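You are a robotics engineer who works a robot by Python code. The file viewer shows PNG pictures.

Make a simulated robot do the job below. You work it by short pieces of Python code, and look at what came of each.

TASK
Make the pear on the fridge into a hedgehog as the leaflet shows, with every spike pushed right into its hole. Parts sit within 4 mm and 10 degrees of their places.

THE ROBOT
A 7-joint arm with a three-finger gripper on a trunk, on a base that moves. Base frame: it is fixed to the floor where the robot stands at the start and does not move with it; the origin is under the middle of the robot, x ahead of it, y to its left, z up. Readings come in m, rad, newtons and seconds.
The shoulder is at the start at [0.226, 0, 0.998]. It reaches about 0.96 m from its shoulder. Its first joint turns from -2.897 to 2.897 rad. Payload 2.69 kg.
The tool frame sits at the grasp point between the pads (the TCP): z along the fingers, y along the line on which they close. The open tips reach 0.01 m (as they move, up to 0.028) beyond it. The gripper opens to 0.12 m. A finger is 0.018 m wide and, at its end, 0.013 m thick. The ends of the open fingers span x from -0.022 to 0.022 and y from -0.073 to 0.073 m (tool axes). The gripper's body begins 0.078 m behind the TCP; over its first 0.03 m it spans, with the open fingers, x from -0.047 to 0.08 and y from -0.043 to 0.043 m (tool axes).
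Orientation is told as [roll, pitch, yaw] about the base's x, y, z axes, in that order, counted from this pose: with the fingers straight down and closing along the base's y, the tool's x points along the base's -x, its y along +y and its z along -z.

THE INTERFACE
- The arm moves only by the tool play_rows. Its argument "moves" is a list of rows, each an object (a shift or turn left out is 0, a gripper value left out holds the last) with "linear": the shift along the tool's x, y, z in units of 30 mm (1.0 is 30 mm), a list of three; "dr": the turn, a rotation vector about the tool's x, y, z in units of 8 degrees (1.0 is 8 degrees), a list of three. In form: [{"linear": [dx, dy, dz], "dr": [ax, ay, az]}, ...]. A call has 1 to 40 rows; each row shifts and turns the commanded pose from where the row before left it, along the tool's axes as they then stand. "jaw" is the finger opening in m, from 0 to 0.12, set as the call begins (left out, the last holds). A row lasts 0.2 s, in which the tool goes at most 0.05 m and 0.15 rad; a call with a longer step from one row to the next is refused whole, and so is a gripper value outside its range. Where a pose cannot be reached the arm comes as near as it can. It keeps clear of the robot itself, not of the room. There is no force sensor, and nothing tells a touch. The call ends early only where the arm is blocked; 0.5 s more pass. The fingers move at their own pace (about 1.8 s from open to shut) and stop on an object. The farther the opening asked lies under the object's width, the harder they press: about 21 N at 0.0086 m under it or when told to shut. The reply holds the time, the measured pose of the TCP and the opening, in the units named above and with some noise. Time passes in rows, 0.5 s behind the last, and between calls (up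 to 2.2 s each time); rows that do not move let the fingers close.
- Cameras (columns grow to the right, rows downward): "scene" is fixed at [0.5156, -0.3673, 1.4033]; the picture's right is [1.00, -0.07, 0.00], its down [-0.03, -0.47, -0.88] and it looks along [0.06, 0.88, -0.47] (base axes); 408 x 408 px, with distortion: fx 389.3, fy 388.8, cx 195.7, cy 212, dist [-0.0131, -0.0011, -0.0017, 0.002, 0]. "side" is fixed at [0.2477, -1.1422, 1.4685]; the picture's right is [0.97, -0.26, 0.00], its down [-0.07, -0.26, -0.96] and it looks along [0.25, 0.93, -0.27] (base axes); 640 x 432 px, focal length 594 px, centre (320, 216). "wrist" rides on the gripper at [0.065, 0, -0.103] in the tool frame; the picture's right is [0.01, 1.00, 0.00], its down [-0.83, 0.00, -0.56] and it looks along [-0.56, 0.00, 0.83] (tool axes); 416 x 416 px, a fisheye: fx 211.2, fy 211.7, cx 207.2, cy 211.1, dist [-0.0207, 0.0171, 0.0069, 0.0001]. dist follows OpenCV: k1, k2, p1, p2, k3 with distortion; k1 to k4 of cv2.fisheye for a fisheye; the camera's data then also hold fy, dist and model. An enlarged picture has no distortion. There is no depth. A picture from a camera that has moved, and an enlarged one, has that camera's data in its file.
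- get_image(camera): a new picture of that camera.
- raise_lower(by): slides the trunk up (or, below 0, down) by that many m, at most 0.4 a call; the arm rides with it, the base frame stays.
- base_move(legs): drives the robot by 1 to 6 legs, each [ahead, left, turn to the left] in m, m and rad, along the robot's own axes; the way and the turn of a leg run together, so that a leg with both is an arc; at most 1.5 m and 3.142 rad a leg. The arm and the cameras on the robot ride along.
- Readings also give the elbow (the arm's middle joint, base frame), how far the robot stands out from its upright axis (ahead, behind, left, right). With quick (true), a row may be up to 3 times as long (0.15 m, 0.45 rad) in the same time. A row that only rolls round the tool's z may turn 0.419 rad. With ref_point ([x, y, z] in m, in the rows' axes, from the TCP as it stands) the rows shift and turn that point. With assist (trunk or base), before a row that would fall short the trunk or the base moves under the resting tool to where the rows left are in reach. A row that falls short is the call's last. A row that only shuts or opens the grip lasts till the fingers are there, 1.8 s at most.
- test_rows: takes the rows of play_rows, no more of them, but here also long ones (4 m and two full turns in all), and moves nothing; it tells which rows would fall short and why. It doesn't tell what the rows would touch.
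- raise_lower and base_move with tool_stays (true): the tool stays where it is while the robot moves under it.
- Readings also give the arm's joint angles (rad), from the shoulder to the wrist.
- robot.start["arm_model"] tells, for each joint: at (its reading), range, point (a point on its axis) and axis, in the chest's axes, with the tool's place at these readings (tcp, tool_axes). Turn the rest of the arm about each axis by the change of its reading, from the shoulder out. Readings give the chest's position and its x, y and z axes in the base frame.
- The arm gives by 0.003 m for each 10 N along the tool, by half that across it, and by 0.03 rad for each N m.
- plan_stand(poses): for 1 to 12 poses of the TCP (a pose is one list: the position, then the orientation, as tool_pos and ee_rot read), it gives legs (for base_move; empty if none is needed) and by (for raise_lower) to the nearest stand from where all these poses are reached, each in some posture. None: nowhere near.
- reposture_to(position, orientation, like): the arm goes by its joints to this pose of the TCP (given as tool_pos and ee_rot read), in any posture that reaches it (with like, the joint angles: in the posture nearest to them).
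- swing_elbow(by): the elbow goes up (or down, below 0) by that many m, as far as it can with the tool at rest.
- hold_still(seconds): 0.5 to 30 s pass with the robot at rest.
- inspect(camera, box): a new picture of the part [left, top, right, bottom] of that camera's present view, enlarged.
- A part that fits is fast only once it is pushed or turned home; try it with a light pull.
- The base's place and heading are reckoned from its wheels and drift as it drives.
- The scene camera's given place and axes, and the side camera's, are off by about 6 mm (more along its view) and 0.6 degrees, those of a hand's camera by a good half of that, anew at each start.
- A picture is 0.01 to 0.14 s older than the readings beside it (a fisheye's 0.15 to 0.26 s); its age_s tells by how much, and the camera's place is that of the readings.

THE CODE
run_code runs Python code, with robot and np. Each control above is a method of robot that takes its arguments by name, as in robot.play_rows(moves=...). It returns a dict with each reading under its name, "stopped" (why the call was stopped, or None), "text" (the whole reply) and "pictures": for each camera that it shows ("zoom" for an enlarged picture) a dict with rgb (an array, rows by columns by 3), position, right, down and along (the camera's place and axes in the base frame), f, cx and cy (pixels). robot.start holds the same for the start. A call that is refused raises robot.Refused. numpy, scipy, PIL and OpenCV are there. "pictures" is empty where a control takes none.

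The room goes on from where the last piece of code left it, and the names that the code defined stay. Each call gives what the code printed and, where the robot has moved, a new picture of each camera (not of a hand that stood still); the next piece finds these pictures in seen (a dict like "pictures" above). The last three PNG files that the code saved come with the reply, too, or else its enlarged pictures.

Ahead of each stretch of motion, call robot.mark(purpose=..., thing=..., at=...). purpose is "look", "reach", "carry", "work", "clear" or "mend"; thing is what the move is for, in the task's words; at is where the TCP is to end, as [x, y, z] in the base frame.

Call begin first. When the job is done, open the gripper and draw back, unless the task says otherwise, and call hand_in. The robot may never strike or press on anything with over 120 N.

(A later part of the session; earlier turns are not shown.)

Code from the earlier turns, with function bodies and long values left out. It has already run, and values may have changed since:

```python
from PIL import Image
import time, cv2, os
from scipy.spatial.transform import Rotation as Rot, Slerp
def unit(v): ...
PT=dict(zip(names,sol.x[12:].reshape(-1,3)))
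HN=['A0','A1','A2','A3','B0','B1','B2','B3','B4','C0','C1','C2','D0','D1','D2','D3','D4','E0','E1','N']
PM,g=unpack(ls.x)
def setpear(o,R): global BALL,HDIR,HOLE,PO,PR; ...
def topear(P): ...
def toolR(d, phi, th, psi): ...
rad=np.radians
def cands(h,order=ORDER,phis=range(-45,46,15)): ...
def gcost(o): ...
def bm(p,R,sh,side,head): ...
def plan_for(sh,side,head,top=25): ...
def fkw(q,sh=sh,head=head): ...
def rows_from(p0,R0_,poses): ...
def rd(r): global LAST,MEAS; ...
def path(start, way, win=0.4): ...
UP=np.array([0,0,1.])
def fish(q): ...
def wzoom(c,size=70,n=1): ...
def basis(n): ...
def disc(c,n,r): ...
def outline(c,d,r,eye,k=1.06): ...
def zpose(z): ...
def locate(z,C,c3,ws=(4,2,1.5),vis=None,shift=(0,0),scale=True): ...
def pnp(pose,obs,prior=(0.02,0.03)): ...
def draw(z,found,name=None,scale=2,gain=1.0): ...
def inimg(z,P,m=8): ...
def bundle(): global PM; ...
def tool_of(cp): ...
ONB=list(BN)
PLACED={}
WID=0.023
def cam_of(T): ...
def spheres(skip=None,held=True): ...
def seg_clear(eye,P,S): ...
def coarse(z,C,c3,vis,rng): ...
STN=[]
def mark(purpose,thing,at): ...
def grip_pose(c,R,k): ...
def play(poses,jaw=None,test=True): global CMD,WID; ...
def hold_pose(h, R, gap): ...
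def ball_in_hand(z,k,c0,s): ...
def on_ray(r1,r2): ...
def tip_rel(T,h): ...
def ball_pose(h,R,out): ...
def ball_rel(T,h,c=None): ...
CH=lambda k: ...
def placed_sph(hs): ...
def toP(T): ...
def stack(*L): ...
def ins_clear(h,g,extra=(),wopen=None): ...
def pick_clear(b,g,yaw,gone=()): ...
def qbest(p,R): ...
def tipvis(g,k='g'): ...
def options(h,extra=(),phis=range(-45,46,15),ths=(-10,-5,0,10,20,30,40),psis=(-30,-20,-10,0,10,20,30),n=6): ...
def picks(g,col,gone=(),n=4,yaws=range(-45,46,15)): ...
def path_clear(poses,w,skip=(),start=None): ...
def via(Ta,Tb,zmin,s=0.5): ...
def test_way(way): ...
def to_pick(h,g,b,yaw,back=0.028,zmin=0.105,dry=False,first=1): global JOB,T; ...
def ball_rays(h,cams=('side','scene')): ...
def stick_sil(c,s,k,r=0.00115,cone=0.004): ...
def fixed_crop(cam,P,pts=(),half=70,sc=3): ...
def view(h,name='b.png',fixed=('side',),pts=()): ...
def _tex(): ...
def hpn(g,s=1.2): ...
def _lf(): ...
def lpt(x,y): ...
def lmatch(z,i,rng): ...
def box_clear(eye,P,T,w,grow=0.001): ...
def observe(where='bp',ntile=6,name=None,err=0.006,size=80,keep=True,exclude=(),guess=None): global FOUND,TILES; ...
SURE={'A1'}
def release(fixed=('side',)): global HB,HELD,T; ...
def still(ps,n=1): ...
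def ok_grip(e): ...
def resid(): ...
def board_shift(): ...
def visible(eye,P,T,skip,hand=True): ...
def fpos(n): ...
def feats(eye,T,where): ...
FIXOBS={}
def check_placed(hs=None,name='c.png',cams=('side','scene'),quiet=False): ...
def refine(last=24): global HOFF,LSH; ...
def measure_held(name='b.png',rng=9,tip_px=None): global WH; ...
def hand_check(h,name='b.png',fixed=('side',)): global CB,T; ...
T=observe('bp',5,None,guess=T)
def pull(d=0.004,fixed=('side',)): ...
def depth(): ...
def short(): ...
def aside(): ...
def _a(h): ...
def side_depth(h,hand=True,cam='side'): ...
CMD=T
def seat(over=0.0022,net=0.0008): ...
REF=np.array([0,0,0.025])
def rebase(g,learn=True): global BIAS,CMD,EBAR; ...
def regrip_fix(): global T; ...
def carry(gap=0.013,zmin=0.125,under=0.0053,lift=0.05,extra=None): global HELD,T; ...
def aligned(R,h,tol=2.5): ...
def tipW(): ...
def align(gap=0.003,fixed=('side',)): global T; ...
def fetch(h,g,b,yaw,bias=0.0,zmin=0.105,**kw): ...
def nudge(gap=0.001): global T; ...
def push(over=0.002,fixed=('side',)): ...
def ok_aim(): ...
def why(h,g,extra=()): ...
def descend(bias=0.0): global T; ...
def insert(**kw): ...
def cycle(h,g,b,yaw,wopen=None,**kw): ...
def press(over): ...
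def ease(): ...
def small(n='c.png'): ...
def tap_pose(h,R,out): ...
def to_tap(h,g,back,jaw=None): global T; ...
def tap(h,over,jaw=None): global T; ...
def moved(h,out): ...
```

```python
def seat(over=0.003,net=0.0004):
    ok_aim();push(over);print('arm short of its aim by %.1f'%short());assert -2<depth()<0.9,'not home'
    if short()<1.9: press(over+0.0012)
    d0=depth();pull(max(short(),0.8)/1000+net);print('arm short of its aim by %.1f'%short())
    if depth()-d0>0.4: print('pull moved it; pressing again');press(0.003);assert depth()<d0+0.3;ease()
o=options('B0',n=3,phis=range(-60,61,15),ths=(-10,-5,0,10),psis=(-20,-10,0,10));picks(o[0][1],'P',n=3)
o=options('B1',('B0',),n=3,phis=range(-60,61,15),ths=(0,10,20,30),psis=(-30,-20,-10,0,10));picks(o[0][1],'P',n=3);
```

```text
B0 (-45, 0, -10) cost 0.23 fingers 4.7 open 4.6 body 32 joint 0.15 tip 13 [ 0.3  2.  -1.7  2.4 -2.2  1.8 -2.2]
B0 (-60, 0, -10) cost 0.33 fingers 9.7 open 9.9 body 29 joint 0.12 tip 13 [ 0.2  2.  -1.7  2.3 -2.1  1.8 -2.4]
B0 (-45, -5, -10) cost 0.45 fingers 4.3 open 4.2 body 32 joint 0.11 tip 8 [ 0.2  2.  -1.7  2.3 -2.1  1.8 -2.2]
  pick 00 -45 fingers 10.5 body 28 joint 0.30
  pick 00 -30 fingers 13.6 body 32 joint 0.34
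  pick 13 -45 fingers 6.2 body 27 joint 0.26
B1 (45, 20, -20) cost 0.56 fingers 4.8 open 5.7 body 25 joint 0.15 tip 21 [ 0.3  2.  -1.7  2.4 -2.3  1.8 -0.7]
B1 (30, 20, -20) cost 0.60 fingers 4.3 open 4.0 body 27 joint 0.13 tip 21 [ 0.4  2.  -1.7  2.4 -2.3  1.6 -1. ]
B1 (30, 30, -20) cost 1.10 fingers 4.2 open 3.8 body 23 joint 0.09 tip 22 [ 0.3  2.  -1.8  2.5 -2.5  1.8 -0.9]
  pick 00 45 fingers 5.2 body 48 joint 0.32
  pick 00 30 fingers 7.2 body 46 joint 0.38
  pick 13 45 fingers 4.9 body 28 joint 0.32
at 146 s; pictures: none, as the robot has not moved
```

```python
rebase(0.0,False);mark('clear','green spike',CMD[0]+HDIR['A0']*0.012)
play(path(CMD,[(CMD[0]+HDIR['A0']*0.012,CMD[1],0.05)],0.2));T=CMD
def fetch(h,g,b,yaw,bias=0.0,zmin=0.105,back=0.028,**kw):
    rebase(0.0,False);to_pick(h,g,b,yaw,first=0,zmin=zmin,back=back);check_placed(name=None)
    e=descend(bias)
    if e[0]>1.6 or e[1]>1.4 or e[2]>1.7: e=regrip_fix()
    ok_grip(e);carry(**kw)
cycle('B0',(-50,0,-10),'13',-45,back=0.016,zmin=0.095)
```

```text
t=147.0 rows 3 meas-cmd mm [1.8 0.1 3.2] deg [ 0.24  0.02 -0.07] w 0.0 q [ 0.54  1.92 -1.46  2.43 -2.01  1.67 -1.46] chest 1.031 
clearances [ 6.4  6.5 31.7] [ 6.2 26.9]
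way: fingers 9.6 body 46.2
t=150.9 rows 19 meas-cmd mm [1.  0.5 3.9] deg [ 0.22  0.26 -0.26] w 0.0228 q [-0.16  1.71 -1.38  1.32 -1.31  1.72 -2.72] chest 1.0319 
seen 14+0l rms 1.26 worst g31 2.6 sd [0.12 0.13 0.19] | off cmd [-0.25  0.66  1.62] deg [ 0.08 -0.22 -0.02] | base-model [ 9.4  1.5 -3.8]
side off nominal: A1 [0.1 0.2] A0 [ 0.3 -0.1] A2 [-0.2  0.4] A3 [-0.3  0.3] B4 [-0.   0.5] B3 [0.1 0.3]
scene off nominal: A1 [-0.   0.5] A0 [0.3 0. ] A3 [-0.4  0.5] B4 [0.1 0.7] B3 [0.1 0.5] B2 [0.1 0.4]
t=152.8 rows 9 meas-cmd mm [ 2.7 -0.2  4.3] deg [ 0.18  0.37 -0.25] w 0.0228 q [-0.15  1.69 -1.4   1.35 -1.33  1.69 -2.7 ] chest 1.0319 
seen 11+0l rms 0.91 worst h22 1.3 sd [0.07 0.07 0.17] | off cmd [ 1.02 -0.1   0.74] deg [ 0.19 -0.16 -0.1 ] | base-model [ 9.7  1.2 -2.6]
berry in hand [-0.79  0.91 23.04]
way: fingers 16.9 body 27.1 spike 12.2
t=158.0 rows 23 meas-cmd mm [1.4 0.3 2.1] deg [-0.27  0.37  0.21] w 0.0167 q [ 0.2   2.07 -1.74  2.41 -2.07  1.83 -2.16] chest 1.0321 
held: berry [-0.05  0.46 23.39] by grip [-0.1  0.5 23.4] by size [-0.   0.5 23.3] w 0.0167 stick turned deg [ 0.1 -0.1] score 5.8
seen 7+18l rms 0.25 worst pA2 0.6 sd [0.34 0.11 0.23] | off cmd [-0.28 -0.65 -1.49] deg [-0.18  0.21  0.03] | base-model [10.5  1.5 -2.6]
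B0 point: out 12.72, aside (tool x,y) [1.15 1.79] angle 0.2
t=159.7 rows 8 meas-cmd mm [ 0.5 -1.3  3. ] deg [-0.18  0.26  0.2 ] w 0.0167 q [ 0.21  2.07 -1.75  2.39 -2.09  1.81 -2.18] chest 1.0321 
seen 7+19l rms 0.25 worst D1 0.5 sd [0.3  0.09 0.18] | off cmd [-0.79  0.16 -0.37] deg [-0.12  0.1   0.01] | base-model [ 8.1  1.1 -2.8]
B0 point: out 3.09, aside (tool x,y) [-0.67  0.64] angle 0.2
t=162.0 rows 11 meas-cmd mm [-0.5 -1.9  3. ] deg [0.01 0.19 0.18] w 0.0167 q [ 0.24  2.   -1.76  2.37 -2.17  1.82 -2.23] chest 1.0324 
seen 5+18l rms 0.20 worst D1 0.7 sd [0.48 0.1  0.25] | off cmd [-1.72 -1.93 -0.15] deg [-0.01  0.05  0.14] | base-model [ 9.5  1.7 -3. ]
in hand [-0.04  0.53 23.15] was [-0.05  0.46 23.39]
B0 berry: out of place -0.49, aside (tool x,y) [-0.33  1.2 ]
arm short of its aim by 2.3
t=163.1 rows 5 meas-cmd mm [0.8 0.4 2.2] deg [-0.37  0.24  0.06] w 0.0167 q [ 0.25  2.   -1.75  2.37 -2.16  1.82 -2.24] chest 1.0323 
seen 5+18l rms 0.16 worst pA1 0.3 sd [0.48 0.1  0.25] | off cmd [-0.43  0.29 -1.05] deg [-0.3   0.14  0.07] | base-model [ 9.5  1.7 -2.9]
in hand [-0.04  0.54 23.15] was [-0.05  0.46 23.39]
B0 berry: out of place -0.53, aside (tool x,y) [-0.36  1.01]
arm short of its aim by -0.4
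t=164.1 rows 3 meas-cmd mm [ 0.8 -0.   5.1] deg [0.12 0.05 0.03] w 0.0227 q [ 0.24  2.   -1.75  2.37 -2.16  1.82 -2.23] chest 1.0324 
seen 5+19l rms 0.13 worst pA1 0.3 sd [0.42 0.1  0.21] | off cmd [-0.49  0.6   0.23] deg [ 0.22 -0.03  0.03] | base-model [ 9.   1.4 -1.1]
hand sprang out 0.29 mm, aside [-0.42 -1.18] | berry if on axis: out of place -0.47, miss 0.06 moved in picture [ 0.21 -0.94  0.13]
at 164 s; pictures: scene, wrist, side, a.png, c.png
```

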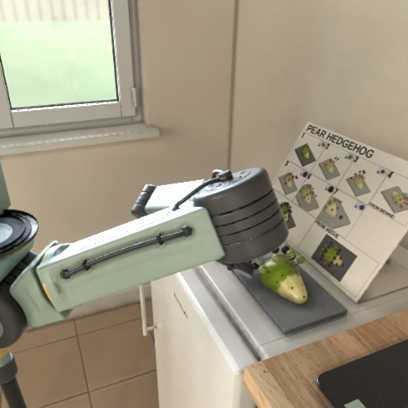

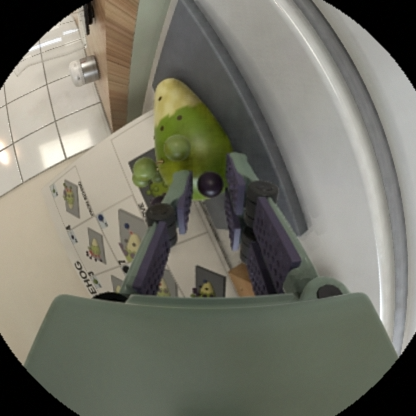

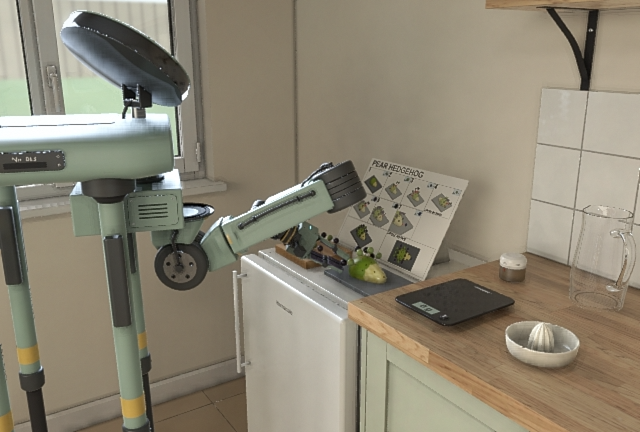

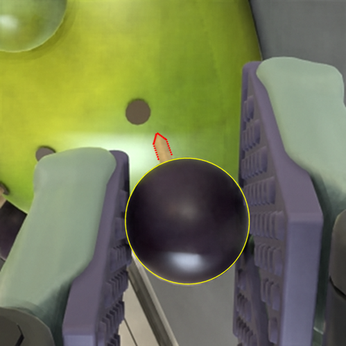

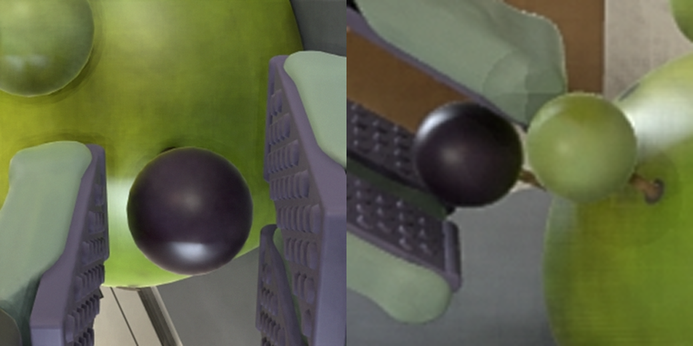

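```python
cycle('B1',(40,20,-20),'00',32)
refine();board_shift();
```

```text
clearances [ 4.7  5.5 26. ] [ 6.9 45.7]
way: fingers 9.7 body 32.4
t=168.8 rows 23 meas-cmd mm [ 0.8 -0.   2.5] deg [-0.02  0.04  0.05] w 0.0227 q [ 0.27  1.73 -1.33  2.2  -1.79  1.58 -0.97] chest 1.0319 
seen 9+1l rms 0.57 worst g12 1.1 sd [0.21 0.15 0.33] | off cmd [ 0.08  0.19 -0.41] deg [-0.29  0.1   0.2 ] | base-model [ 9.   2.1 -3.2]
side off nominal: A0 [0.2 0. ] A2 [-0.2  0.4] A3 [-0.3  0.3] B4 [-0.   0.5] B0 [0.5 0.5]
scene off nominal: A3 [-0.4  0.4]
t=170.7 rows 9 meas-cmd mm [ 0.9 -1.2  2.4] deg [ 0.13 -0.01 -0.05] w 0.0227 q [ 0.27  1.71 -1.38  2.19 -1.83  1.55 -0.97] chest 1.0319 
seen 10+0l rms 0.64 worst g12 1.4 sd [0.19 0.13 0.27] | off cmd [ 0.02 -0.3  -0.78] deg [-0.15  0.07  0.17] | base-model [ 8.5  1.7 -3. ]
berry in hand [-0.47  0.82 21.65]
way: fingers 20.3 body 45.7 spike 12.2
t=175.3 rows 20 meas-cmd mm [ 1.3 -0.9  1.4] deg [ 0.13  0.41 -0.1 ] w 0.0173 q [ 0.3   2.01 -1.67  2.42 -2.26  1.82 -0.79] chest 1.0324 
held: berry [-0.51  0.36 21.49] by grip [-0.6  0.4 21.6] by size [-0.3  0.4 21. ] w 0.0173 stick turned deg [-0.6  2.1] score 5.8
seen 7+36l rms 0.19 worst l26 0.4 sd [0.25 0.11 0.09] | off cmd [-0.33 -0.47 -2.08] deg [-0.05  0.43  0.02] | base-model [ 9.2  1.2 -2.7]
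B1 point: out 11.98, aside (tool x,y) [1.69 1.37] angle 2.4
t=177.0 rows 8 meas-cmd mm [1.2 0.7 3.3] deg [ 0.16  0.19 -0.11] w 0.0173 q [ 0.31  2.01 -1.69  2.42 -2.29  1.81 -0.8 ] chest 1.0324 
seen 6+38l rms 0.16 worst C0 0.4 sd [0.24 0.09 0.08] | off cmd [-0.46  0.36  0.42] deg [-0.02  0.19 -0.01] | base-model [ 9.9  1.4 -3.2]
B1 point: out 3.37, aside (tool x,y) [-0.15  0.56] angle 2.4
t=179.5 rows 12 meas-cmd mm [ 0.7 -3.   4.5] deg [ 0.27  0.12 -0.01] w 0.0173 q [ 0.32  1.99 -1.74  2.42 -2.34  1.78 -0.79] chest 1.0319 
seen 4+31l rms 0.13 worst l64 0.3 sd [0.26 0.11 0.08] | off cmd [-1.02 -2.04  1.61] deg [0.12 0.16 0.12] | base-model [ 8.7  1.  -3.2]
in hand [-0.39  0.52 21.62] was [-0.51  0.36 21.49]
B1 berry: out of place -0.47, aside (tool x,y) [ 0.63 -1.04]
arm short of its aim by 2.6
t=180.6 rows 5 meas-cmd mm [ 2.2 -1.2  2.6] deg [0.02 0.2  0.07] w 0.0168 q [ 0.32  2.   -1.74  2.41 -2.33  1.77 -0.79] chest 1.0317 
seen 4+33l rms 0.17 worst l89 0.4 sd [0.25 0.11 0.08] | off cmd [ 0.51 -0.37 -0.44] deg [-0.18  0.19  0.01] | base-model [ 8.8  0.9 -3.1]
in hand [-0.39  0.5  21.63] was [-0.51  0.36 21.49]
B1 berry: out of place -0.48, aside (tool x,y) [ 0.29 -0.99]
arm short of its aim by -0.4
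t=181.6 rows 3 meas-cmd mm [ 0.6 -1.5  4.4] deg [ 0.47 -0.08 -0.12] w 0.0226 q [ 0.32  2.   -1.74  2.42 -2.34  1.78 -0.79] chest 1.0318 
seen 4+33l rms 0.13 worst l58 0.3 sd [0.25 0.11 0.08] | off cmd [ 0.19 -1.19  0.83] deg [ 0.31 -0.01 -0.02] | base-model [ 9.   2.3 -2.4]
hand sprang out 1.48 mm, aside [-0.18 -0.37] | berry if on axis: out of place -0.44, miss 0.28 moved in picture [-0.15  0.75 -0.09]
rms 0.25 leaflet [-0.54 -1.31  1.43] holes [-0.77 -0.68  0.62] | A1 out -0.2 aside 0.3 (sd 0.4); A0 out -0.3 aside 0.1 (sd 0.3); A2 out -0.4 aside 0.1 (sd 0.2); A3 out -0.6 aside 0.3 (sd 0.7); B4 out -0.5 aside 0.3 (sd 0.7); B3 out -0.4 aside 0.2 (sd 0.8); B2 out -0.4 aside 0.1 (sd 1.1); B0 out -0.6 aside 0.2 (sd 0.4); B1 out 0.0 aside 0.0 (sd 1.7)
side: 02 [4.8 4.3] 03 [ 0.1 -0. ] 04 [ 0.2 -0. ] 11 [-4.3 -1.6] 12 [-4.2  1.7] 23 [-3.7  3.4]
at 182 s; pictures: scene, wrist, side, a.png, c.png
```

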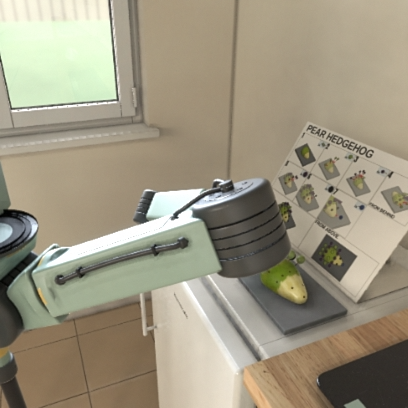

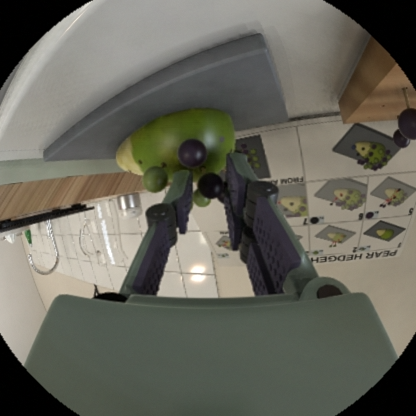

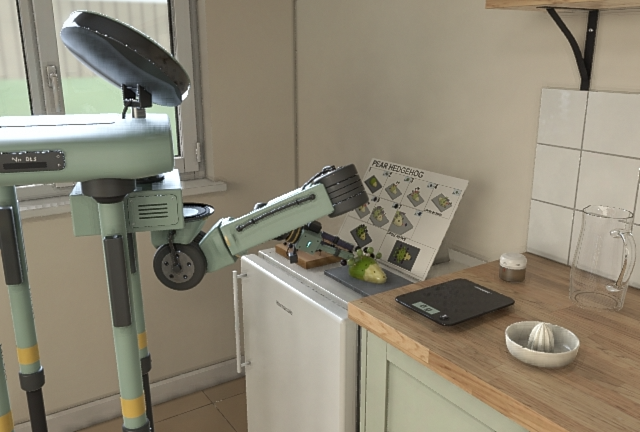

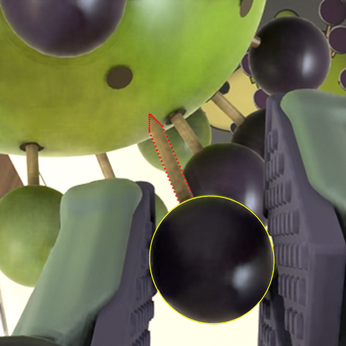

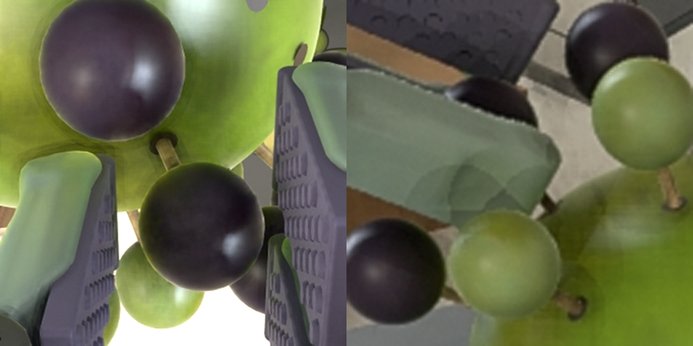

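```python
LS=np.array([17.9,8.0,10.4]);setpear(PO,PR);PLACED['B1']=BALL['B1'].copy()
def seat(over=0.0027,net=0.0004):
    ok_aim();push(over);print('arm short of its aim by %.1f'%short());assert -1.5<depth()<1.2,'not home'
    if short()<1.9 or depth()>0.6: press(over+0.0012)
    d0=depth();pull(max(short(),0.8)/1000+net);print('arm short of its aim by %.1f'%short())
    if depth()-d0>0.4: print('pull moved it; pressing again');press(0.003);assert depth()<d0+0.3;ease()
OP={}
for h,ex in(('C2',()),('C1',('C2',)),('C0',('C1','C2')),('C0',('C2',)),('C1',('C0','C2'))):
    print(ex);o=options(h,ex,n=3,phis=range(-90,91,15),ths=(-10,0,10,20,30,40),psis=(-30,-20,-10,0,10));picks(o[0][1],'G',n=3,yaws=range(-60,61,15))
```

```text
()
C2 (0, 30, -10) cost 0.56 fingers 4.4 open 2.3 body 30 joint 0.11 tip 22 [-0.3  2.1 -2.2  1.3 -1.3  1.9 -2.4]
C2 (0, 40, -10) cost 0.77 fingers 4.1 open 2.2 body 25 joint 0.12 tip 23 [-0.2  2.  -2.1  1.5 -1.5  1.8 -2.3]
C2 (15, 30, -10) cost 0.87 fingers 4.0 open 2.0 body 18 joint 0.10 tip 22 [-0.4  2.1 -2.3  1.3 -1.4  1.9 -2.2]
  pick 24 45 fingers 4.3 body 38 joint 0.22
  pick 24 60 fingers 9.6 body 43 joint 0.19
  pick 32 -60 fingers 3.6 body 15 joint 0.08
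('C2',)
C1 (-45, 30, 0) cost 0.38 fingers 5.0 open 5.4 body 25 joint 0.14 tip 22 [ 0.1  2.  -1.7  1.8 -1.7  1.8 -2.8]
C1 (-45, 20, -10) cost 0.51 fingers 4.3 open 4.5 body 26 joint 0.11 tip 20 [-0.   2.  -1.8  1.6 -1.5  1.9 -2.8]
C1 (-45, 30, -10) cost 0.58 fingers 3.9 open 4.4 body 22 joint 0.17 tip 22 [ 0.1  2.  -1.7  1.7 -1.6  1.8 -2.8]
  pick 24 -60 fingers 7.4 body 18 joint 0.14
  pick 24 45 fingers 4.9 body 42 joint 0.18
  pick 24 60 fingers 7.7 body 45 joint 0.14
('C1', 'C2')
C0 (0, 10, -20) cost 0.95 fingers 3.7 open 2.2 body 17 joint 0.11 tip 19 [ 0.   2.  -1.8  2.1 -2.   1.9 -1.7]
C0 (0, 0, -20) cost 1.04 fingers 4.0 open 2.1 body 23 joint 0.11 tip 4 [ 0.   2.  -1.8  2.  -1.8  1.9 -1.7]
C0 (-15, 10, -20) cost 1.36 fingers 3.1 open 1.2 body 24 joint 0.12 tip 19 [ 0.   2.  -1.8  2.1 -1.9  1.8 -1.9]
  pick 24 45 fingers 5.7 body 27 joint 0.39
  pick 24 -45 fingers 4.8 body 17 joint 0.19
  pick 24 60 fingers 8.5 body 32 joint 0.34
('C2',)
C0 (-45, 20, -10) cost 0.54 fingers 3.9 open 5.5 body 26 joint 0.12 tip 20 [ 0.   2.  -1.8  2.1 -1.9  1.8 -2.5]
C0 (-45, 10, -20) cost 0.61 fingers 4.8 open 5.6 body 26 joint 0.11 tip 19 [-0.   2.  -1.8  1.9 -1.7  1.8 -2.5]
C0 (-45, 20, -20) cost 0.66 fingers 4.1 open 5.2 body 22 joint 0.14 tip 21 [ 0.1  1.9 -1.7  2.  -1.9  1.8 -2.5]
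  pick 24 -45 fingers 3.8 body 19 joint 0.32
  pick 24 45 fingers 4.7 body 35 joint 0.27
  pick 24 60 fingers 9.8 body 39 joint 0.23
('C0', 'C2')
C1 (45, 10, -30) cost 1.17 fingers 3.8 open 4.1 body 21 joint 0.12 tip 12 [ 0.   2.  -1.8  1.9 -1.8  1.9 -1.2]
C1 (45, 20, -30) cost 2.16 fingers 2.3 open 2.8 body 20 joint 0.10 tip 22 [-0.   2.  -1.9  2.  -1.9  1.9 -1.1]
C1 (45, 0, -30) cost 2.25 fingers 2.6 open 3.5 body 21 joint 0.14 tip 2 [ 0.1  2.  -1.7  1.8 -1.7  1.8 -1.2]
  pick 24 45 fingers 5.3 body 24 joint 0.47
  pick 24 60 fingers 5.4 body 30 joint 0.39
  pick 24 -45 fingers 4.5 body 8 joint 0.11
at 182 s; pictures: none, as the robot has not moved
```

```python
for h,g in(('C2',(0,30,-10)),('C1',(-45,30,0)),('C0',(0,10,-20)),('C0',(-45,20,-10))):
    print(h,g)
    for b in('11','32','24'):
        out=[]
        for yaw in range(-110,111,10):
            R=PR@toolR(UP,rad(yaw),*rad(g[1:]));p=PT['g'+b]-R@CH('g');m,q=qbest(p,R);m=min(m,qbest(p+UP*0.06,R)[0]);f,bd=pick_clear(b,g,yaw,('24',))
            if f>0.003 and bd>0.012 and m>0.07: out.append('%d:%.0f/%.0f/%.2f'%(yaw,f*1e3,bd*1e3,m))
        print('  ',b,' '.join(out))
```

```text
C2 (0, 30, -10)
   11 -90:3/15/0.40 -80:7/17/0.28 -70:5/16/0.12
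   32 -80:7/17/0.38 -70:5/16/0.23 -60:4/15/0.08 100:7/13/0.12
   24 -90:3/13/0.42 -80:7/13/0.27 -70:9/16/0.12 -50:3/14/0.27 50:6/40/0.22 60:10/43/0.19 70:10/44/0.16 80:9/44/0.15 90:10/45/0.13
C1 (-45, 30, 0)
   11 -90:4/15/0.33 -80:5/18/0.18
   32 -90:4/15/0.46 -80:5/18/0.29 -70:3/18/0.13
   24 -90:4/15/0.34 -80:8/18/0.17 -60:7/18/0.14 -50:4/18/0.37 50:7/43/0.17 60:8/45/0.14 70:8/47/0.14
C0 (0, 10, -20)
   11 -100:3/27/0.22 -90:6/26/0.26 -80:4/26/0.26 90:6/26/0.22 100:4/26/0.21
   32 -80:4/26/0.13 90:6/19/0.27 100:4/15/0.24
   24 -90:6/19/0.10 -80:8/15/0.19 -70:9/13/0.21 -60:8/15/0.10 -50:7/16/0.08 40:4/26/0.41 50:7/29/0.36 60:8/32/0.34 70:8/35/0.32 80:8/37/0.27 90:7/37/0.24 100:4/38/0.22
C0 (-45, 20, -10)
   11 -90:5/20/0.36 -80:4/22/0.22 90:5/20/0.13 100:4/22/0.13
   32 -90:5/20/0.32 -80:4/22/0.35 90:5/19/0.18 100:4/17/0.16
   24 -90:5/19/0.36 -80:9/17/0.24 -70:11/19/0.11 -50:6/19/0.21 40:3/33/0.27 50:6/36/0.25 60:10/39/0.23 70:11/41/0.21 80:11/43/0.19 90:8/42/0.17 100:4/42/0.16
at 182 s; pictures: none, as the robot has not moved
```

```python
cycle('C2',(0,30,-10),'24',56,wopen=0.0212)
```

```text
clearances [ 4.4  2.4 30. ] [ 8.2 41.7]
way: fingers 6.2 body 26.3
t=184.9 rows 16 meas-cmd mm [ 1.2 -0.2  2.5] deg [ 0.14 -0.07  0.2 ] w 0.0226 q [-0.48  1.86 -1.68  1.31 -1.75  1.82 -0.77] chest 1.0318 
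seen 11+4l rms 0.56 worst g03 1.0 sd [0.12 0.15 0.19] | off cmd [ 0.91 -0.4   0.46] deg [-0.17 -0.02  0.19] | base-model [ 9.4  2.6 -4.1]
side off nominal: A1 [ 0.  -0.2] A0 [-0.  -0.1] A2 [-0.1  0. ] A3 [-0.1 -0. ] B4 [0.1 0.2] B3 [ 0.2 -0.1] B2 [-0.2 -0.3] B0 [0.1 0.3] B1 [0.2 0. ]
scene off nominal: A0 [-0.  0.] A3 [-0.1  0.1] B4 [0.2 0.4] B3 [0.1 0.1] B2 [0.1 0. ] B0 [0.1 0.3] B1 [0.  0.2]
t=186.8 rows 9 meas-cmd mm [0.8 0.6 1.3] deg [ 0.14 -0.12  0.04] w 0.0226 q [-0.47  1.84 -1.7   1.31 -1.77  1.79 -0.78] chest 1.0318 
seen 10+4l rms 0.62 worst g12 1.0 sd [0.11 0.15 0.17] | off cmd [-0.34  0.66 -1.23] deg [-0.08  0.    0.12] | base-model [ 9.4  1.7 -3.6]
berry in hand [-0.56 -0.12 20.98]
way: fingers 18.6 body 33.3 spike 11.9
t=192.6 rows 26 meas-cmd mm [-0.1 -2.5  3.4] deg [ 0.2  -0.11 -0.26] w 0.0173 q [-0.33  1.96 -2.06  1.18 -1.48  2.01 -2.4 ] chest 1.032 
held: berry [-0.39  0.32 20.89] by grip [-0.5  0.3 21. ] by size [-0.1  0.3 20.3] w 0.0173 stick turned deg [-2.   0.3] score 9.7
seen 13+6l rms 0.63 worst pA1 2.0 sd [0.1  0.12 0.18] | off cmd [-1.38 -1.31  1.11] deg [ 0.1  -0.26 -0.34] | base-model [ 8.3  1.2 -3.8]
C2 point: out 13.96, aside (tool x,y) [1.01 0.29] angle 1.7
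t=194.3 rows 8 meas-cmd mm [ 3.4 -0.5  3.7] deg [ 0.15  0.02 -0.09] w 0.0173 q [-0.3   1.96 -2.05  1.23 -1.48  2.   -2.39] chest 1.032 
seen 11+3l rms 0.52 worst pA1 1.5 sd [0.08 0.11 0.15] | off cmd [0.48 0.6  0.64] deg [ 0.08 -0.1  -0.17] | base-model [ 8.9 -0.4 -3. ]
C2 point: out 3.10, aside (tool x,y) [-0.31 -0.92] angle 1.7
t=196.6 rows 11 meas-cmd mm [ 0.4 -0.   3.5] deg [0.32 0.17 0.22] w 0.0173 q [-0.25  1.99 -2.06  1.31 -1.46  1.96 -2.35] chest 1.0305 
seen 9+1l rms 0.54 worst pA1 1.2 sd [0.23 0.28 0.38] | off cmd [-2.7   0.94  1.01] deg [0.31 0.07 0.19] | base-model [ 9.3 -0.4 -3.6]
in hand [-0.37  0.35 20.93] was [-0.39  0.32 20.89]
C2 berry: out of place 0.25, aside (tool x,y) [0.78 0.24]
arm short of its aim by 3.0
t=197.7 rows 5 meas-cmd mm [ 1.7 -0.3  3.5] deg [ 0.05  0.06 -0.12] w 0.0173 q [-0.26  1.99 -2.07  1.3  -1.45  1.96 -2.36] chest 1.0305 
seen 9+1l rms 0.55 worst pA1 1.3 sd [0.22 0.29 0.38] | off cmd [ 0.27 -0.12 -0.36] deg [ 0.03  0.07 -0.15] | base-model [ 9.4  1.4 -2.3]
in hand [-0.36  0.36 20.94] was [-0.39  0.32 20.89]
C2 berry: out of place 0.25, aside (tool x,y) [0.34 0.14]
arm short of its aim by -0.4
t=199.1 rows 3 meas-cmd mm [ 1.7 -0.3  3.5] deg [ 0.05  0.06 -0.12] w 0.0208 q [-0.26  1.99 -2.07  1.3  -1.45  1.96 -2.36] chest 1.0305 
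seen 9+1l rms 0.55 worst pA1 1.3 sd [0.22 0.29 0.38] | off cmd [ 0.26 -0.04 -0.36] deg [ 0.04  0.06 -0.15] | base-model [ 9.3  1.4 -2.3]
hand sprang out 0.04 mm, aside [-0.05 -0.02] | berry if on axis: out of place 0.17, miss 0.28 moved in picture [-0.08  0.12 -0.04]
at 199 s; pictures: scene, wrist, side, a.png, c.png
```

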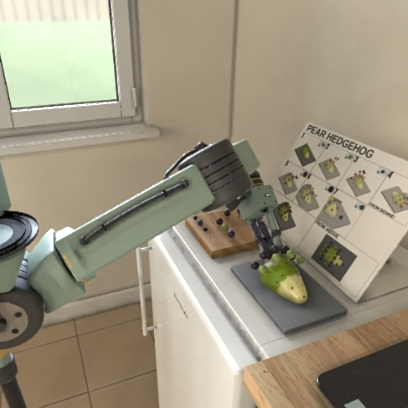

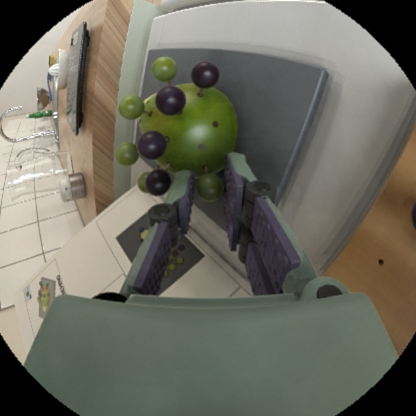

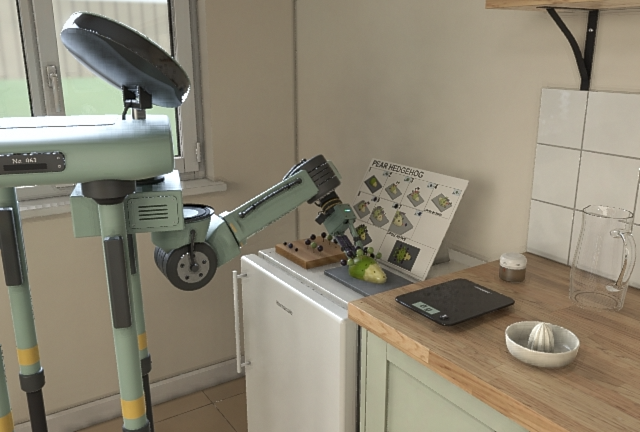

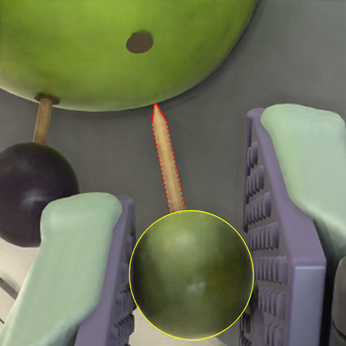

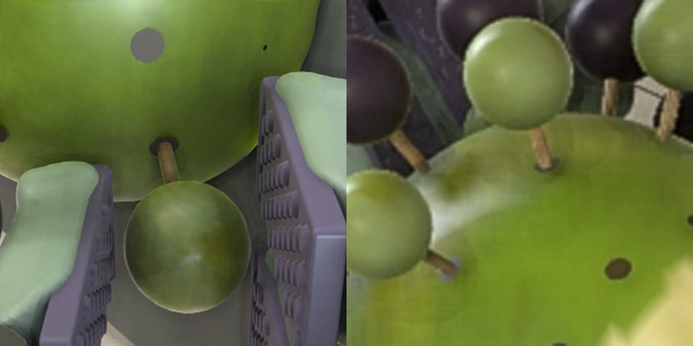

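```python
refine(16)
cycle('C1',(-45,30,0),'32',-82)
```

```text
rms 0.21 leaflet [-0.39 -1.51  1.5 ] holes [-0.73 -0.73  0.63] | A1 out -0.0 aside 0.0 (sd 0.2); A0 out 0.1 aside 0.1 (sd 0.2); A2 out -0.1 aside 0.1 (sd 0.2); A3 out -0.1 aside 0.1 (sd 0.3); B4 out -0.1 aside 0.3 (sd 0.6); B3 out -0.0 aside 0.2 (sd 0.4); B2 out 0.1 aside 0.2 (sd 0.3); B0 out -0.2 aside 0.3 (sd 0.2); B1 out -0.1 aside 0.4 (sd 0.3); C2 out 0.0 aside 0.0 (sd 1.7)
clearances [ 5.1  5.6 24.9] [ 6.  17.6]
way: fingers 8.1 body 29.8
Traceback (most recent call last):
  File "code85", line 3, in <module>
    cycle('C1',(-45,30,0),'32',-82)
    ~~~~~^^^^^^^^^^^^^^^^^^^^^^^^^^
  File "code70", line 4, in cycle
    fetch(h,g,b,yaw,**kw);im=Image.open('b.png');im.resize((346,346),Image.LANCZOS).save('a.png')
    ~~~~~^^^^^^^^^^^^^^^^
  File "code80", line 5, in fetch
    rebase(0.0,False);to_pick(h,g,b,yaw,first=0,zmin=zmin,back=back);check_placed(name=None)
                      ~~~~~~~^^^^^^^^^^^^^^^^^^^^^^^^^^^^^^^^^^^^^^^
  File "code41", line 25, in to_pick
    if 'every row' not in t: raise RuntimeError(t)
                             ^^^^^^^^^^^^^^^^^^^^^
RuntimeError: would fall short: row 4, 5, 6, 7, 8, 9 (row 4: joint 7 at its end (1 is at the shoulder); short by 0.045 m and 0.593 rad; another posture of the arm reaches the last pose; with assist the robot looks for a place from which the rows are in reach)
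at 199 s; pictures: scene, wrist, side
```

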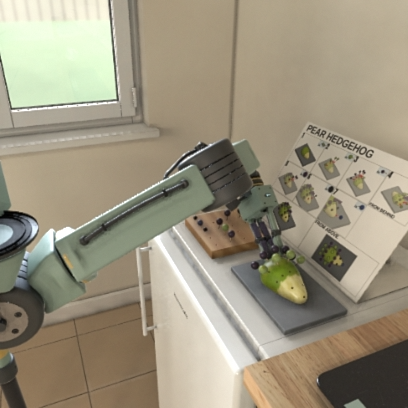

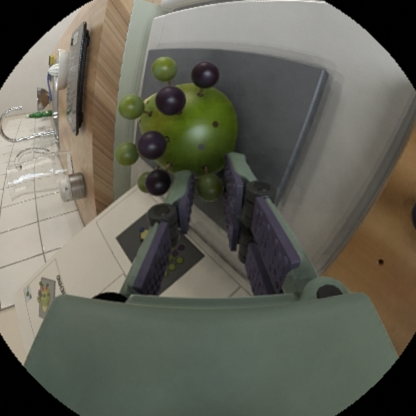

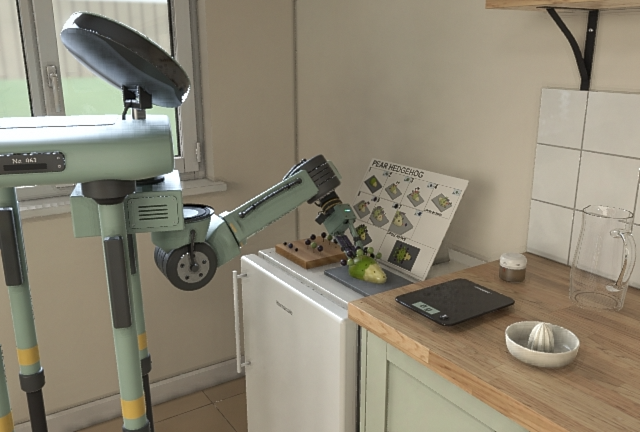

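```python
import inspect as _i
print(LAST['joint angles']); print({h:(PM[h][0].round(1),PM[h][1].round(2)) for h in HN}); print(PR.round(3),PO.round(4))
print({b:(topear(PT['g'+b])*1000).round(1) for b in ONB})
print([ (j['range']) for j in robot.start['arm_model']['joints']] if 'joints' in robot.start['arm_model'] else robot.start['arm_model'])
```

```text
[-0.257, 1.99, -2.066, 1.302, -1.454, 1.965, -2.356]
{'A0': (array([-17.8, -32.7,  35.8]), array([-0.07, -0.81,  0.58])), 'A1': (array([-17.7, -12.5,  50.4]), array([-0.08, -0.31,  0.95])), 'A2': (array([-17.7,  12.5,  50.4]), array([-0.08,  0.31,  0.95])), 'A3': (array([-17.8,  32.7,  35.8]), array([-0.07,  0.81,  0.58])), 'B0': (array([-42.9, -33.3,  28.4]), array([-0.46, -0.79,  0.39])), 'B1': (array([-42.8, -19.7,  43.5]), array([-0.47, -0.47,  0.75])), 'B2': (array([-42.9,  -0. ,  49.2]), array([-0.47, -0.  ,  0.88])), 'B3': (array([-42.8,  19.7,  43.5]), array([-0.47,  0.47,  0.75])), 'B4': (array([-42.9,  33.3,  28.4]), array([-0.46,  0.79,  0.39])), 'C0': (array([-60.4, -16.2,  24.7]), array([-0.82, -0.44,  0.36])), 'C1': (array([-60.5,   0. ,  32.6]), array([-0.83,  0.  ,  0.56])), 'C2': (array([-60.4,  16.2,  24.7]), array([-0.82,  0.44,  0.36])), 'D0': (array([  8.3, -29.5,  27.8]), array([ 0.23, -0.86,  0.46])), 'D1': (array([  8.3, -17.2,  40.8]), array([ 0.23, -0.5 ,  0.84])), 'D2': (array([ 8.4, -0. , 45.7]), array([ 0.23, -0.  ,  0.97])), 'D3': (array([ 8.3, 17.2, 40.8]), array([0.23, 0.5 , 0.84])), 'D4': (array([ 8.3, 29.5, 27.8]), array([0.23, 0.86, 0.46])), 'E0': (array([ 39. , -12.9,  29.8]), array([ 0.35, -0.52,  0.78])), 'E1': (array([39. , 12.9, 29.8]), array([0.35, 0.52, 0.78])), 'N': (array([62.4,  0. , 20.5]), array([0.83, 0.  , 0.56]))}
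[[ 0.318  0.948  0.   ]
 [-0.948  0.318  0.   ]
 [ 0.     0.     1.   ]] [0.7562 0.2771 0.8663]
{'02': array([-257.3,  -74.3,   18.7]), '03': array([-291.4,  -74.1,   20.9]), '04': array([-325.4,  -74.3,   18.7]), '10': array([-189.3,  -33.9,   34.1]), '11': array([-223.3,  -34. ,   34.2]), '12': array([-257.2,  -34. ,   34.2]), '23': array([-291.2,    6.1,   34.1]), '31': array([-223.3,   46. ,   34.1]), '32': array([-257.3,   46. ,   34.1]), '33': array([-291.1,   45.9,   34.1])}
{'at': [-0.31398, 2.07939, -0.90583, 1.87344, -0.83217, 1.94883, -0.62762], 'range': [[-2.86234, 2.86234], [-1.15192, 2.16421], [-2.56563, 2.56563], [0.03491, 2.56563], [-2.86234, 2.86234], [-2.00713, 2.00713], [-3.00197, 3.00197]], 'point': [[0.1, 0.0, 0.1], [0.1, 0.0, 0.0], [0.1897, 0.0291, 0.0526], [0.3804, 0.1202, 0.1943], [0.3162, 0.199, 0.2589], [0.132, 0.3326, 0.3493], [0.132, 0.3326, 0.2793]], 'axis': [[0.0, 0.0, -1.0], [0.3088, -0.9511, 0.0], [0.8307, 0.2697, 0.487], [-0.174, -0.7052, 0.6873], [-0.7523, 0.5455, 0.3693], [-0.5869, -0.8097, 0.0004], [-0.0004, -0.0002, -1.0]], 'slides': [False, False, False, False, False, False, False], 'tcp': [0.1319, 0.3325, 0.1139], 'tool_axes': [[-1.0, -0.0004, 0.0004], [-0.0004, 1.0, -0.0002], [-0.0004, -0.0002, -1.0]]}
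at 199 s; pictures: none, as the robot has not moved
```

```python
print('C1 first');o1=options('C1',phis=range(-60,76,15),n=10)
print('C0 after C1');o0=options('C0',extra=['C1'],phis=range(-60,76,15),n=10)
print('C0 first');o0b=options('C0',phis=range(-60,76,15),n=10)
print('C1 after C0');o1b=options('C1',extra=['C0'],phis=range(-60,76,15),n=10)
```

```text
C1 first
C1 (-45, 30, 0) cost 0.38 fingers 5.1 open 5.6 body 25 joint 0.14 tip 22 [ 0.1  2.  -1.7  1.8 -1.7  1.8 -2.8]
C1 (-45, 20, -10) cost 0.51 fingers 4.3 open 4.5 body 26 joint 0.11 tip 20 [-0.   2.  -1.8  1.6 -1.5  1.9 -2.8]
C1 (-45, 30, -10) cost 0.55 fingers 4.1 open 4.5 body 22 joint 0.17 tip 22 [ 0.1  2.  -1.7  1.7 -1.6  1.8 -2.8]
C1 (-45, 20, 0) cost 0.60 fingers 5.1 open 5.4 body 30 joint 0.09 tip 20 [-0.1  2.  -1.9  1.7 -1.6  1.9 -2.8]
C1 (-45, 30, 10) cost 0.73 fingers 3.7 open 4.7 body 24 joint 0.12 tip 22 [ 0.   2.  -1.8  1.9 -1.8  1.9 -2.7]
C1 (-45, 20, 10) cost 0.77 fingers 5.9 open 6.5 body 24 joint 0.08 tip 20 [-0.1  2.1 -1.9  1.7 -1.7  1.9 -2.8]
C1 (-45, 20, -20) cost 0.78 fingers 3.8 open 3.8 body 22 joint 0.13 tip 21 [-0.   2.  -1.8  1.5 -1.3  1.8 -2.9]
C1 (-45, 10, -10) cost 0.91 fingers 4.8 open 4.8 body 30 joint 0.07 tip 18 [-0.2  2.1 -2.   1.4 -1.3  1.9 -2.9]
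C1 (-45, 10, 0) cost 0.92 fingers 5.1 open 5.3 body 26 joint 0.06 tip 17 [-0.2  2.1 -2.   1.5 -1.5  1.9 -2.8]
C1 (45, 10, -30) cost 1.17 fingers 3.8 open 4.2 body 21 joint 0.12 tip 12 [ 0.   2.  -1.8  1.9 -1.8  1.9 -1.2]
C0 after C1
C0 (0, 10, -20) cost 0.89 fingers 3.7 open 2.5 body 17 joint 0.11 tip 19 [ 0.   2.  -1.8  2.1 -2.   1.9 -1.7]
C0 (0, 0, -20) cost 0.97 fingers 4.1 open 2.5 body 23 joint 0.11 tip 4 [ 0.   2.  -1.8  2.  -1.8  1.9 -1.7]
C0 (-15, 10, -20) cost 1.12 fingers 3.4 open 1.5 body 24 joint 0.12 tip 19 [ 0.   2.  -1.8  2.1 -1.9  1.8 -1.9]
C0 (0, -5, -10) cost 1.34 fingers 3.3 open 2.5 body 18 joint 0.06 tip 8 [-0.2  2.1 -2.   1.8 -1.7  1.9 -1.7]
C0 (0, 20, -20) cost 1.39 fingers 3.5 open 2.5 body 13 joint 0.09 tip 21 [ 0.1  2.  -1.9  2.2 -2.2  1.9 -1.6]
C0 (-15, 20, -20) cost 1.40 fingers 3.1 open 1.2 body 18 joint 0.13 tip 21 [ 0.1  2.  -1.8  2.2 -2.1  1.8 -2. ]
C0 (0, 0, -10) cost 1.43 fingers 3.2 open 2.5 body 16 joint 0.06 tip 13 [-0.2  2.1 -2.   1.9 -1.8  1.9 -1.6]
C0 (-15, 0, -20) cost 1.44 fingers 3.6 open 1.7 body 26 joint 0.10 tip 4 [-0.   2.  -1.8  1.9 -1.7  1.9 -2. ]
C0 (-15, 10, -10) cost 1.55 fingers 3.7 open 1.6 body 16 joint 0.06 tip 18 [-0.1  2.1 -2.   2.  -1.9  1.9 -1.9]
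C0 (0, -5, -20) cost 1.71 fingers 3.8 open 2.4 body 25 joint 0.11 tip 0 [-0.   2.  -1.8  1.9 -1.7  1.9 -1.7]
C0 first
C0 (-45, 20, -10) cost 0.54 fingers 3.9 open 5.5 body 26 joint 0.12 tip 20 [ 0.   2.  -1.8  2.1 -1.9  1.8 -2.5]
C0 (-45, 10, -20) cost 0.61 fingers 4.8 open 6.0 body 27 joint 0.11 tip 19 [-0.   2.  -1.8  1.9 -1.7  1.8 -2.5]
C0 (-45, 20, -20) cost 0.66 fingers 4.1 open 5.5 body 23 joint 0.14 tip 21 [ 0.1  1.9 -1.7  2.  -1.9  1.8 -2.5]
C0 (0, 10, -20) cost 0.89 fingers 3.7 open 2.5 body 17 joint 0.11 tip 19 [ 0.   2.  -1.8  2.1 -2.   1.9 -1.7]
C0 (-45, 10, -10) cost 0.92 fingers 4.4 open 5.9 body 24 joint 0.07 tip 18 [-0.1  2.1 -1.9  1.9 -1.8  1.9 -2.4]
C0 (0, 0, -20) cost 0.92 fingers 4.4 open 2.5 body 23 joint 0.11 tip 4 [ 0.   2.  -1.8  2.  -1.8  1.9 -1.7]
C0 (0, -5, -10) cost 1.02 fingers 4.4 open 2.5 body 18 joint 0.06 tip 8 [-0.2  2.1 -2.   1.8 -1.7  1.9 -1.7]
C0 (-15, 10, -20) cost 1.12 fingers 3.4 open 1.5 body 24 joint 0.12 tip 19 [ 0.   2.  -1.8  2.1 -1.9  1.8 -1.9]
C0 (-45, 30, -10) cost 1.19 fingers 2.5 open 4.3 body 22 joint 0.16 tip 22 [ 0.2  1.9 -1.7  2.2 -2.1  1.8 -2.5]
C0 (-45, 30, 0) cost 1.27 fingers 2.6 open 4.3 body 18 joint 0.11 tip 22 [ 0.1  2.  -1.9  2.3 -2.2  1.9 -2.4]
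C1 after C0
C1 (45, 10, -30) cost 1.17 fingers 3.8 open 4.2 body 21 joint 0.12 tip 12 [ 0.   2.  -1.8  1.9 -1.8  1.9 -1.2]
C1 (45, 20, -30) cost 2.15 fingers 2.3 open 2.8 body 20 joint 0.10 tip 22 [-0.   2.  -1.9  2.  -1.9  1.9 -1.1]
C1 (45, 0, -30) cost 2.25 fingers 2.6 open 3.5 body 21 joint 0.14 tip 2 [ 0.1  2.  -1.7  1.8 -1.7  1.8 -1.2]
C1 (60, 10, -30) cost 2.45 fingers 2.1 open 2.3 body 23 joint 0.09 tip 12 [-0.1  2.1 -1.9  1.9 -1.8  1.9 -0.9]
C1 (60, 0, -30) cost 2.74 fingers 2.2 open 2.2 body 22 joint 0.12 tip 2 [ 0.   2.  -1.8  1.9 -1.8  1.9 -0.9]
C1 (45, 20, -20) cost 2.78 fingers 2.3 open 2.4 body 10 joint 0.07 tip 21 [-0.2  2.1 -2.   1.8 -1.8  1.9 -1.1]
C1 (45, 10, -20) cost 3.16 fingers 0.9 open 1.9 body 24 joint 0.08 tip 19 [-0.1  2.1 -1.9  1.7 -1.7  1.9 -1.2]
C1 (45, -5, -30) cost 3.21 fingers 1.7 open 2.6 body 21 joint 0.17 tip 0 [ 0.1  2.  -1.7  1.8 -1.6  1.8 -1.2]
C1 (60, -5, -30) cost 3.70 fingers 1.4 open 1.9 body 21 joint 0.14 tip 0 [ 0.1  2.  -1.7  1.8 -1.7  1.8 -0.9]
C1 (45, 30, -30) cost 3.91 fingers 1.2 open 1.5 body 18 joint 0.07 tip 23 [-0.1  2.  -2.   2.  -2.1  1.9 -1.1]
at 199 s; pictures: none, as the robot has not moved
```

```python
for g in [(-45,30,0),(-45,20,-10),(-45,20,0),(-45,10,-20),(0,10,-20),(0,0,-20),(45,10,-30)]:
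    print(g)
    for b in ['11','32']:
        o=[]
        for yaw in range(-60,121,10):
            R=PR@toolR(UP,rad(yaw),*rad(g[1:]));p=PT['g'+b]-R@CH('g');m,q=qbest(p,R);m=min(m,qbest(p+UP*0.06,R)[0]);f,bd=pick_clear(b,g,yaw)
            if f>0.0015 and m>0.02: o.append('%d:%.1f/%.0f/%.2f/q7 %.1f'%(yaw,f*1e3,bd*1e3,m,q[6]))
        print('   ',b,' '.join(o))
```

```text
(-45, 30, 0)
    11 90:3.8/15/0.07/q7 -0.4 100:5.6/18/0.06/q7 -0.3 110:3.4/18/0.04/q7 -0.2
    32 
(-45, 20, -10)
    11 90:5.0/20/0.13/q7 -0.2 100:4.4/22/0.13/q7 -0.1 110:2.0/22/0.11/q7 0.0
    32 90:4.9/19/0.18/q7 -0.5 100:4.3/17/0.16/q7 -0.4 110:2.0/19/0.15/q7 -0.3
(-45, 20, 0)
    11 80:1.7/19/0.14/q7 -0.5 90:5.1/20/0.11/q7 -0.4 100:3.5/23/0.12/q7 -0.2
    32 80:1.6/19/0.17/q7 -0.8 90:5.0/20/0.15/q7 -0.7 100:3.5/23/0.08/q7 -0.6
(-45, 10, -20)
    11 80:2.9/27/0.26/q7 -0.2 90:6.1/26/0.22/q7 -0.1 100:3.8/26/0.21/q7 0.1
    32 80:2.8/24/0.30/q7 -0.5 90:6.0/19/0.27/q7 -0.3 100:3.8/15/0.24/q7 -0.2
(0, 10, -20)
    11 80:2.9/27/0.26/q7 -0.2 90:6.1/26/0.22/q7 -0.1 100:3.8/26/0.21/q7 0.1
    32 80:2.8/24/0.30/q7 -0.5 90:6.0/19/0.27/q7 -0.3 100:3.8/15/0.24/q7 -0.2
(0, 0, -20)
    11 80:3.3/32/0.36/q7 -0.3 90:6.4/32/0.31/q7 -0.1 100:3.4/31/0.29/q7 0.1
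    32 80:3.2/30/0.37/q7 -0.5 90:6.3/24/0.35/q7 -0.3 100:3.3/19/0.31/q7 -0.1
(45, 10, -30)
    11 -50:1.5/17/0.07/q7 2.9 -40:2.4/14/0.25/q7 -2.8 80:3.0/28/0.28/q7 -0.1 90:5.3/26/0.22/q7 0.0 100:4.4/25/0.19/q7 0.2 110:2.1/24/0.17/q7 0.3
    32 -40:2.3/14/0.08/q7 2.9 80:2.9/21/0.34/q7 -0.3 90:5.0/14/0.29/q7 -0.2 100:4.4/8/0.25/q7 -0.0 110:2.0/5/0.22/q7 0.1
at 199 s; pictures: none, as the robot has not moved
```

```python
for g in [(-45,10,-20),(0,10,-20)]:
    try:
        to_pick('C0',g,'32',90,first=0,dry=True);print(g,'ok', np.degrees(Rot.from_matrix(JOB['Rp'].T@JOB['Ri']).magnitude()), np.degrees(Rot.from_matrix(JOB['Rp'].T@CMD[1]).magnitude()))
        R=JOB['Rp'];p0=PT['g32']-R@CH('g');Ri=JOB['Ri'];pi_=BALL['C0']-Ri@CH('g')
        U=(p0+UP*0.05,R);P=(pi_+HDIR['C0']*0.035,Ri);Q=(P[0]+HDIR['C0']*0.016,Ri)
        way=[(p0+UP*0.016,R,0.04),U+(0.15,),via(U,Q,0.125,0.55)+(0.22,),Q+(0.18,),P+(0.05,)]
        print('rows',3+len(still(path((p0,R),way))))
    except Exception as e: print(g,e)
```

```text
way: fingers 8.6 body 29.8
(-45, 10, -20) ok 143.20148666833495 116.76997420867585
rows 34
way: fingers 8.6 body 29.8
(0, 10, -20) ok 108.64523123438032 116.76997420867585
rows 29
at 199 s; pictures: scene, wrist, side
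```

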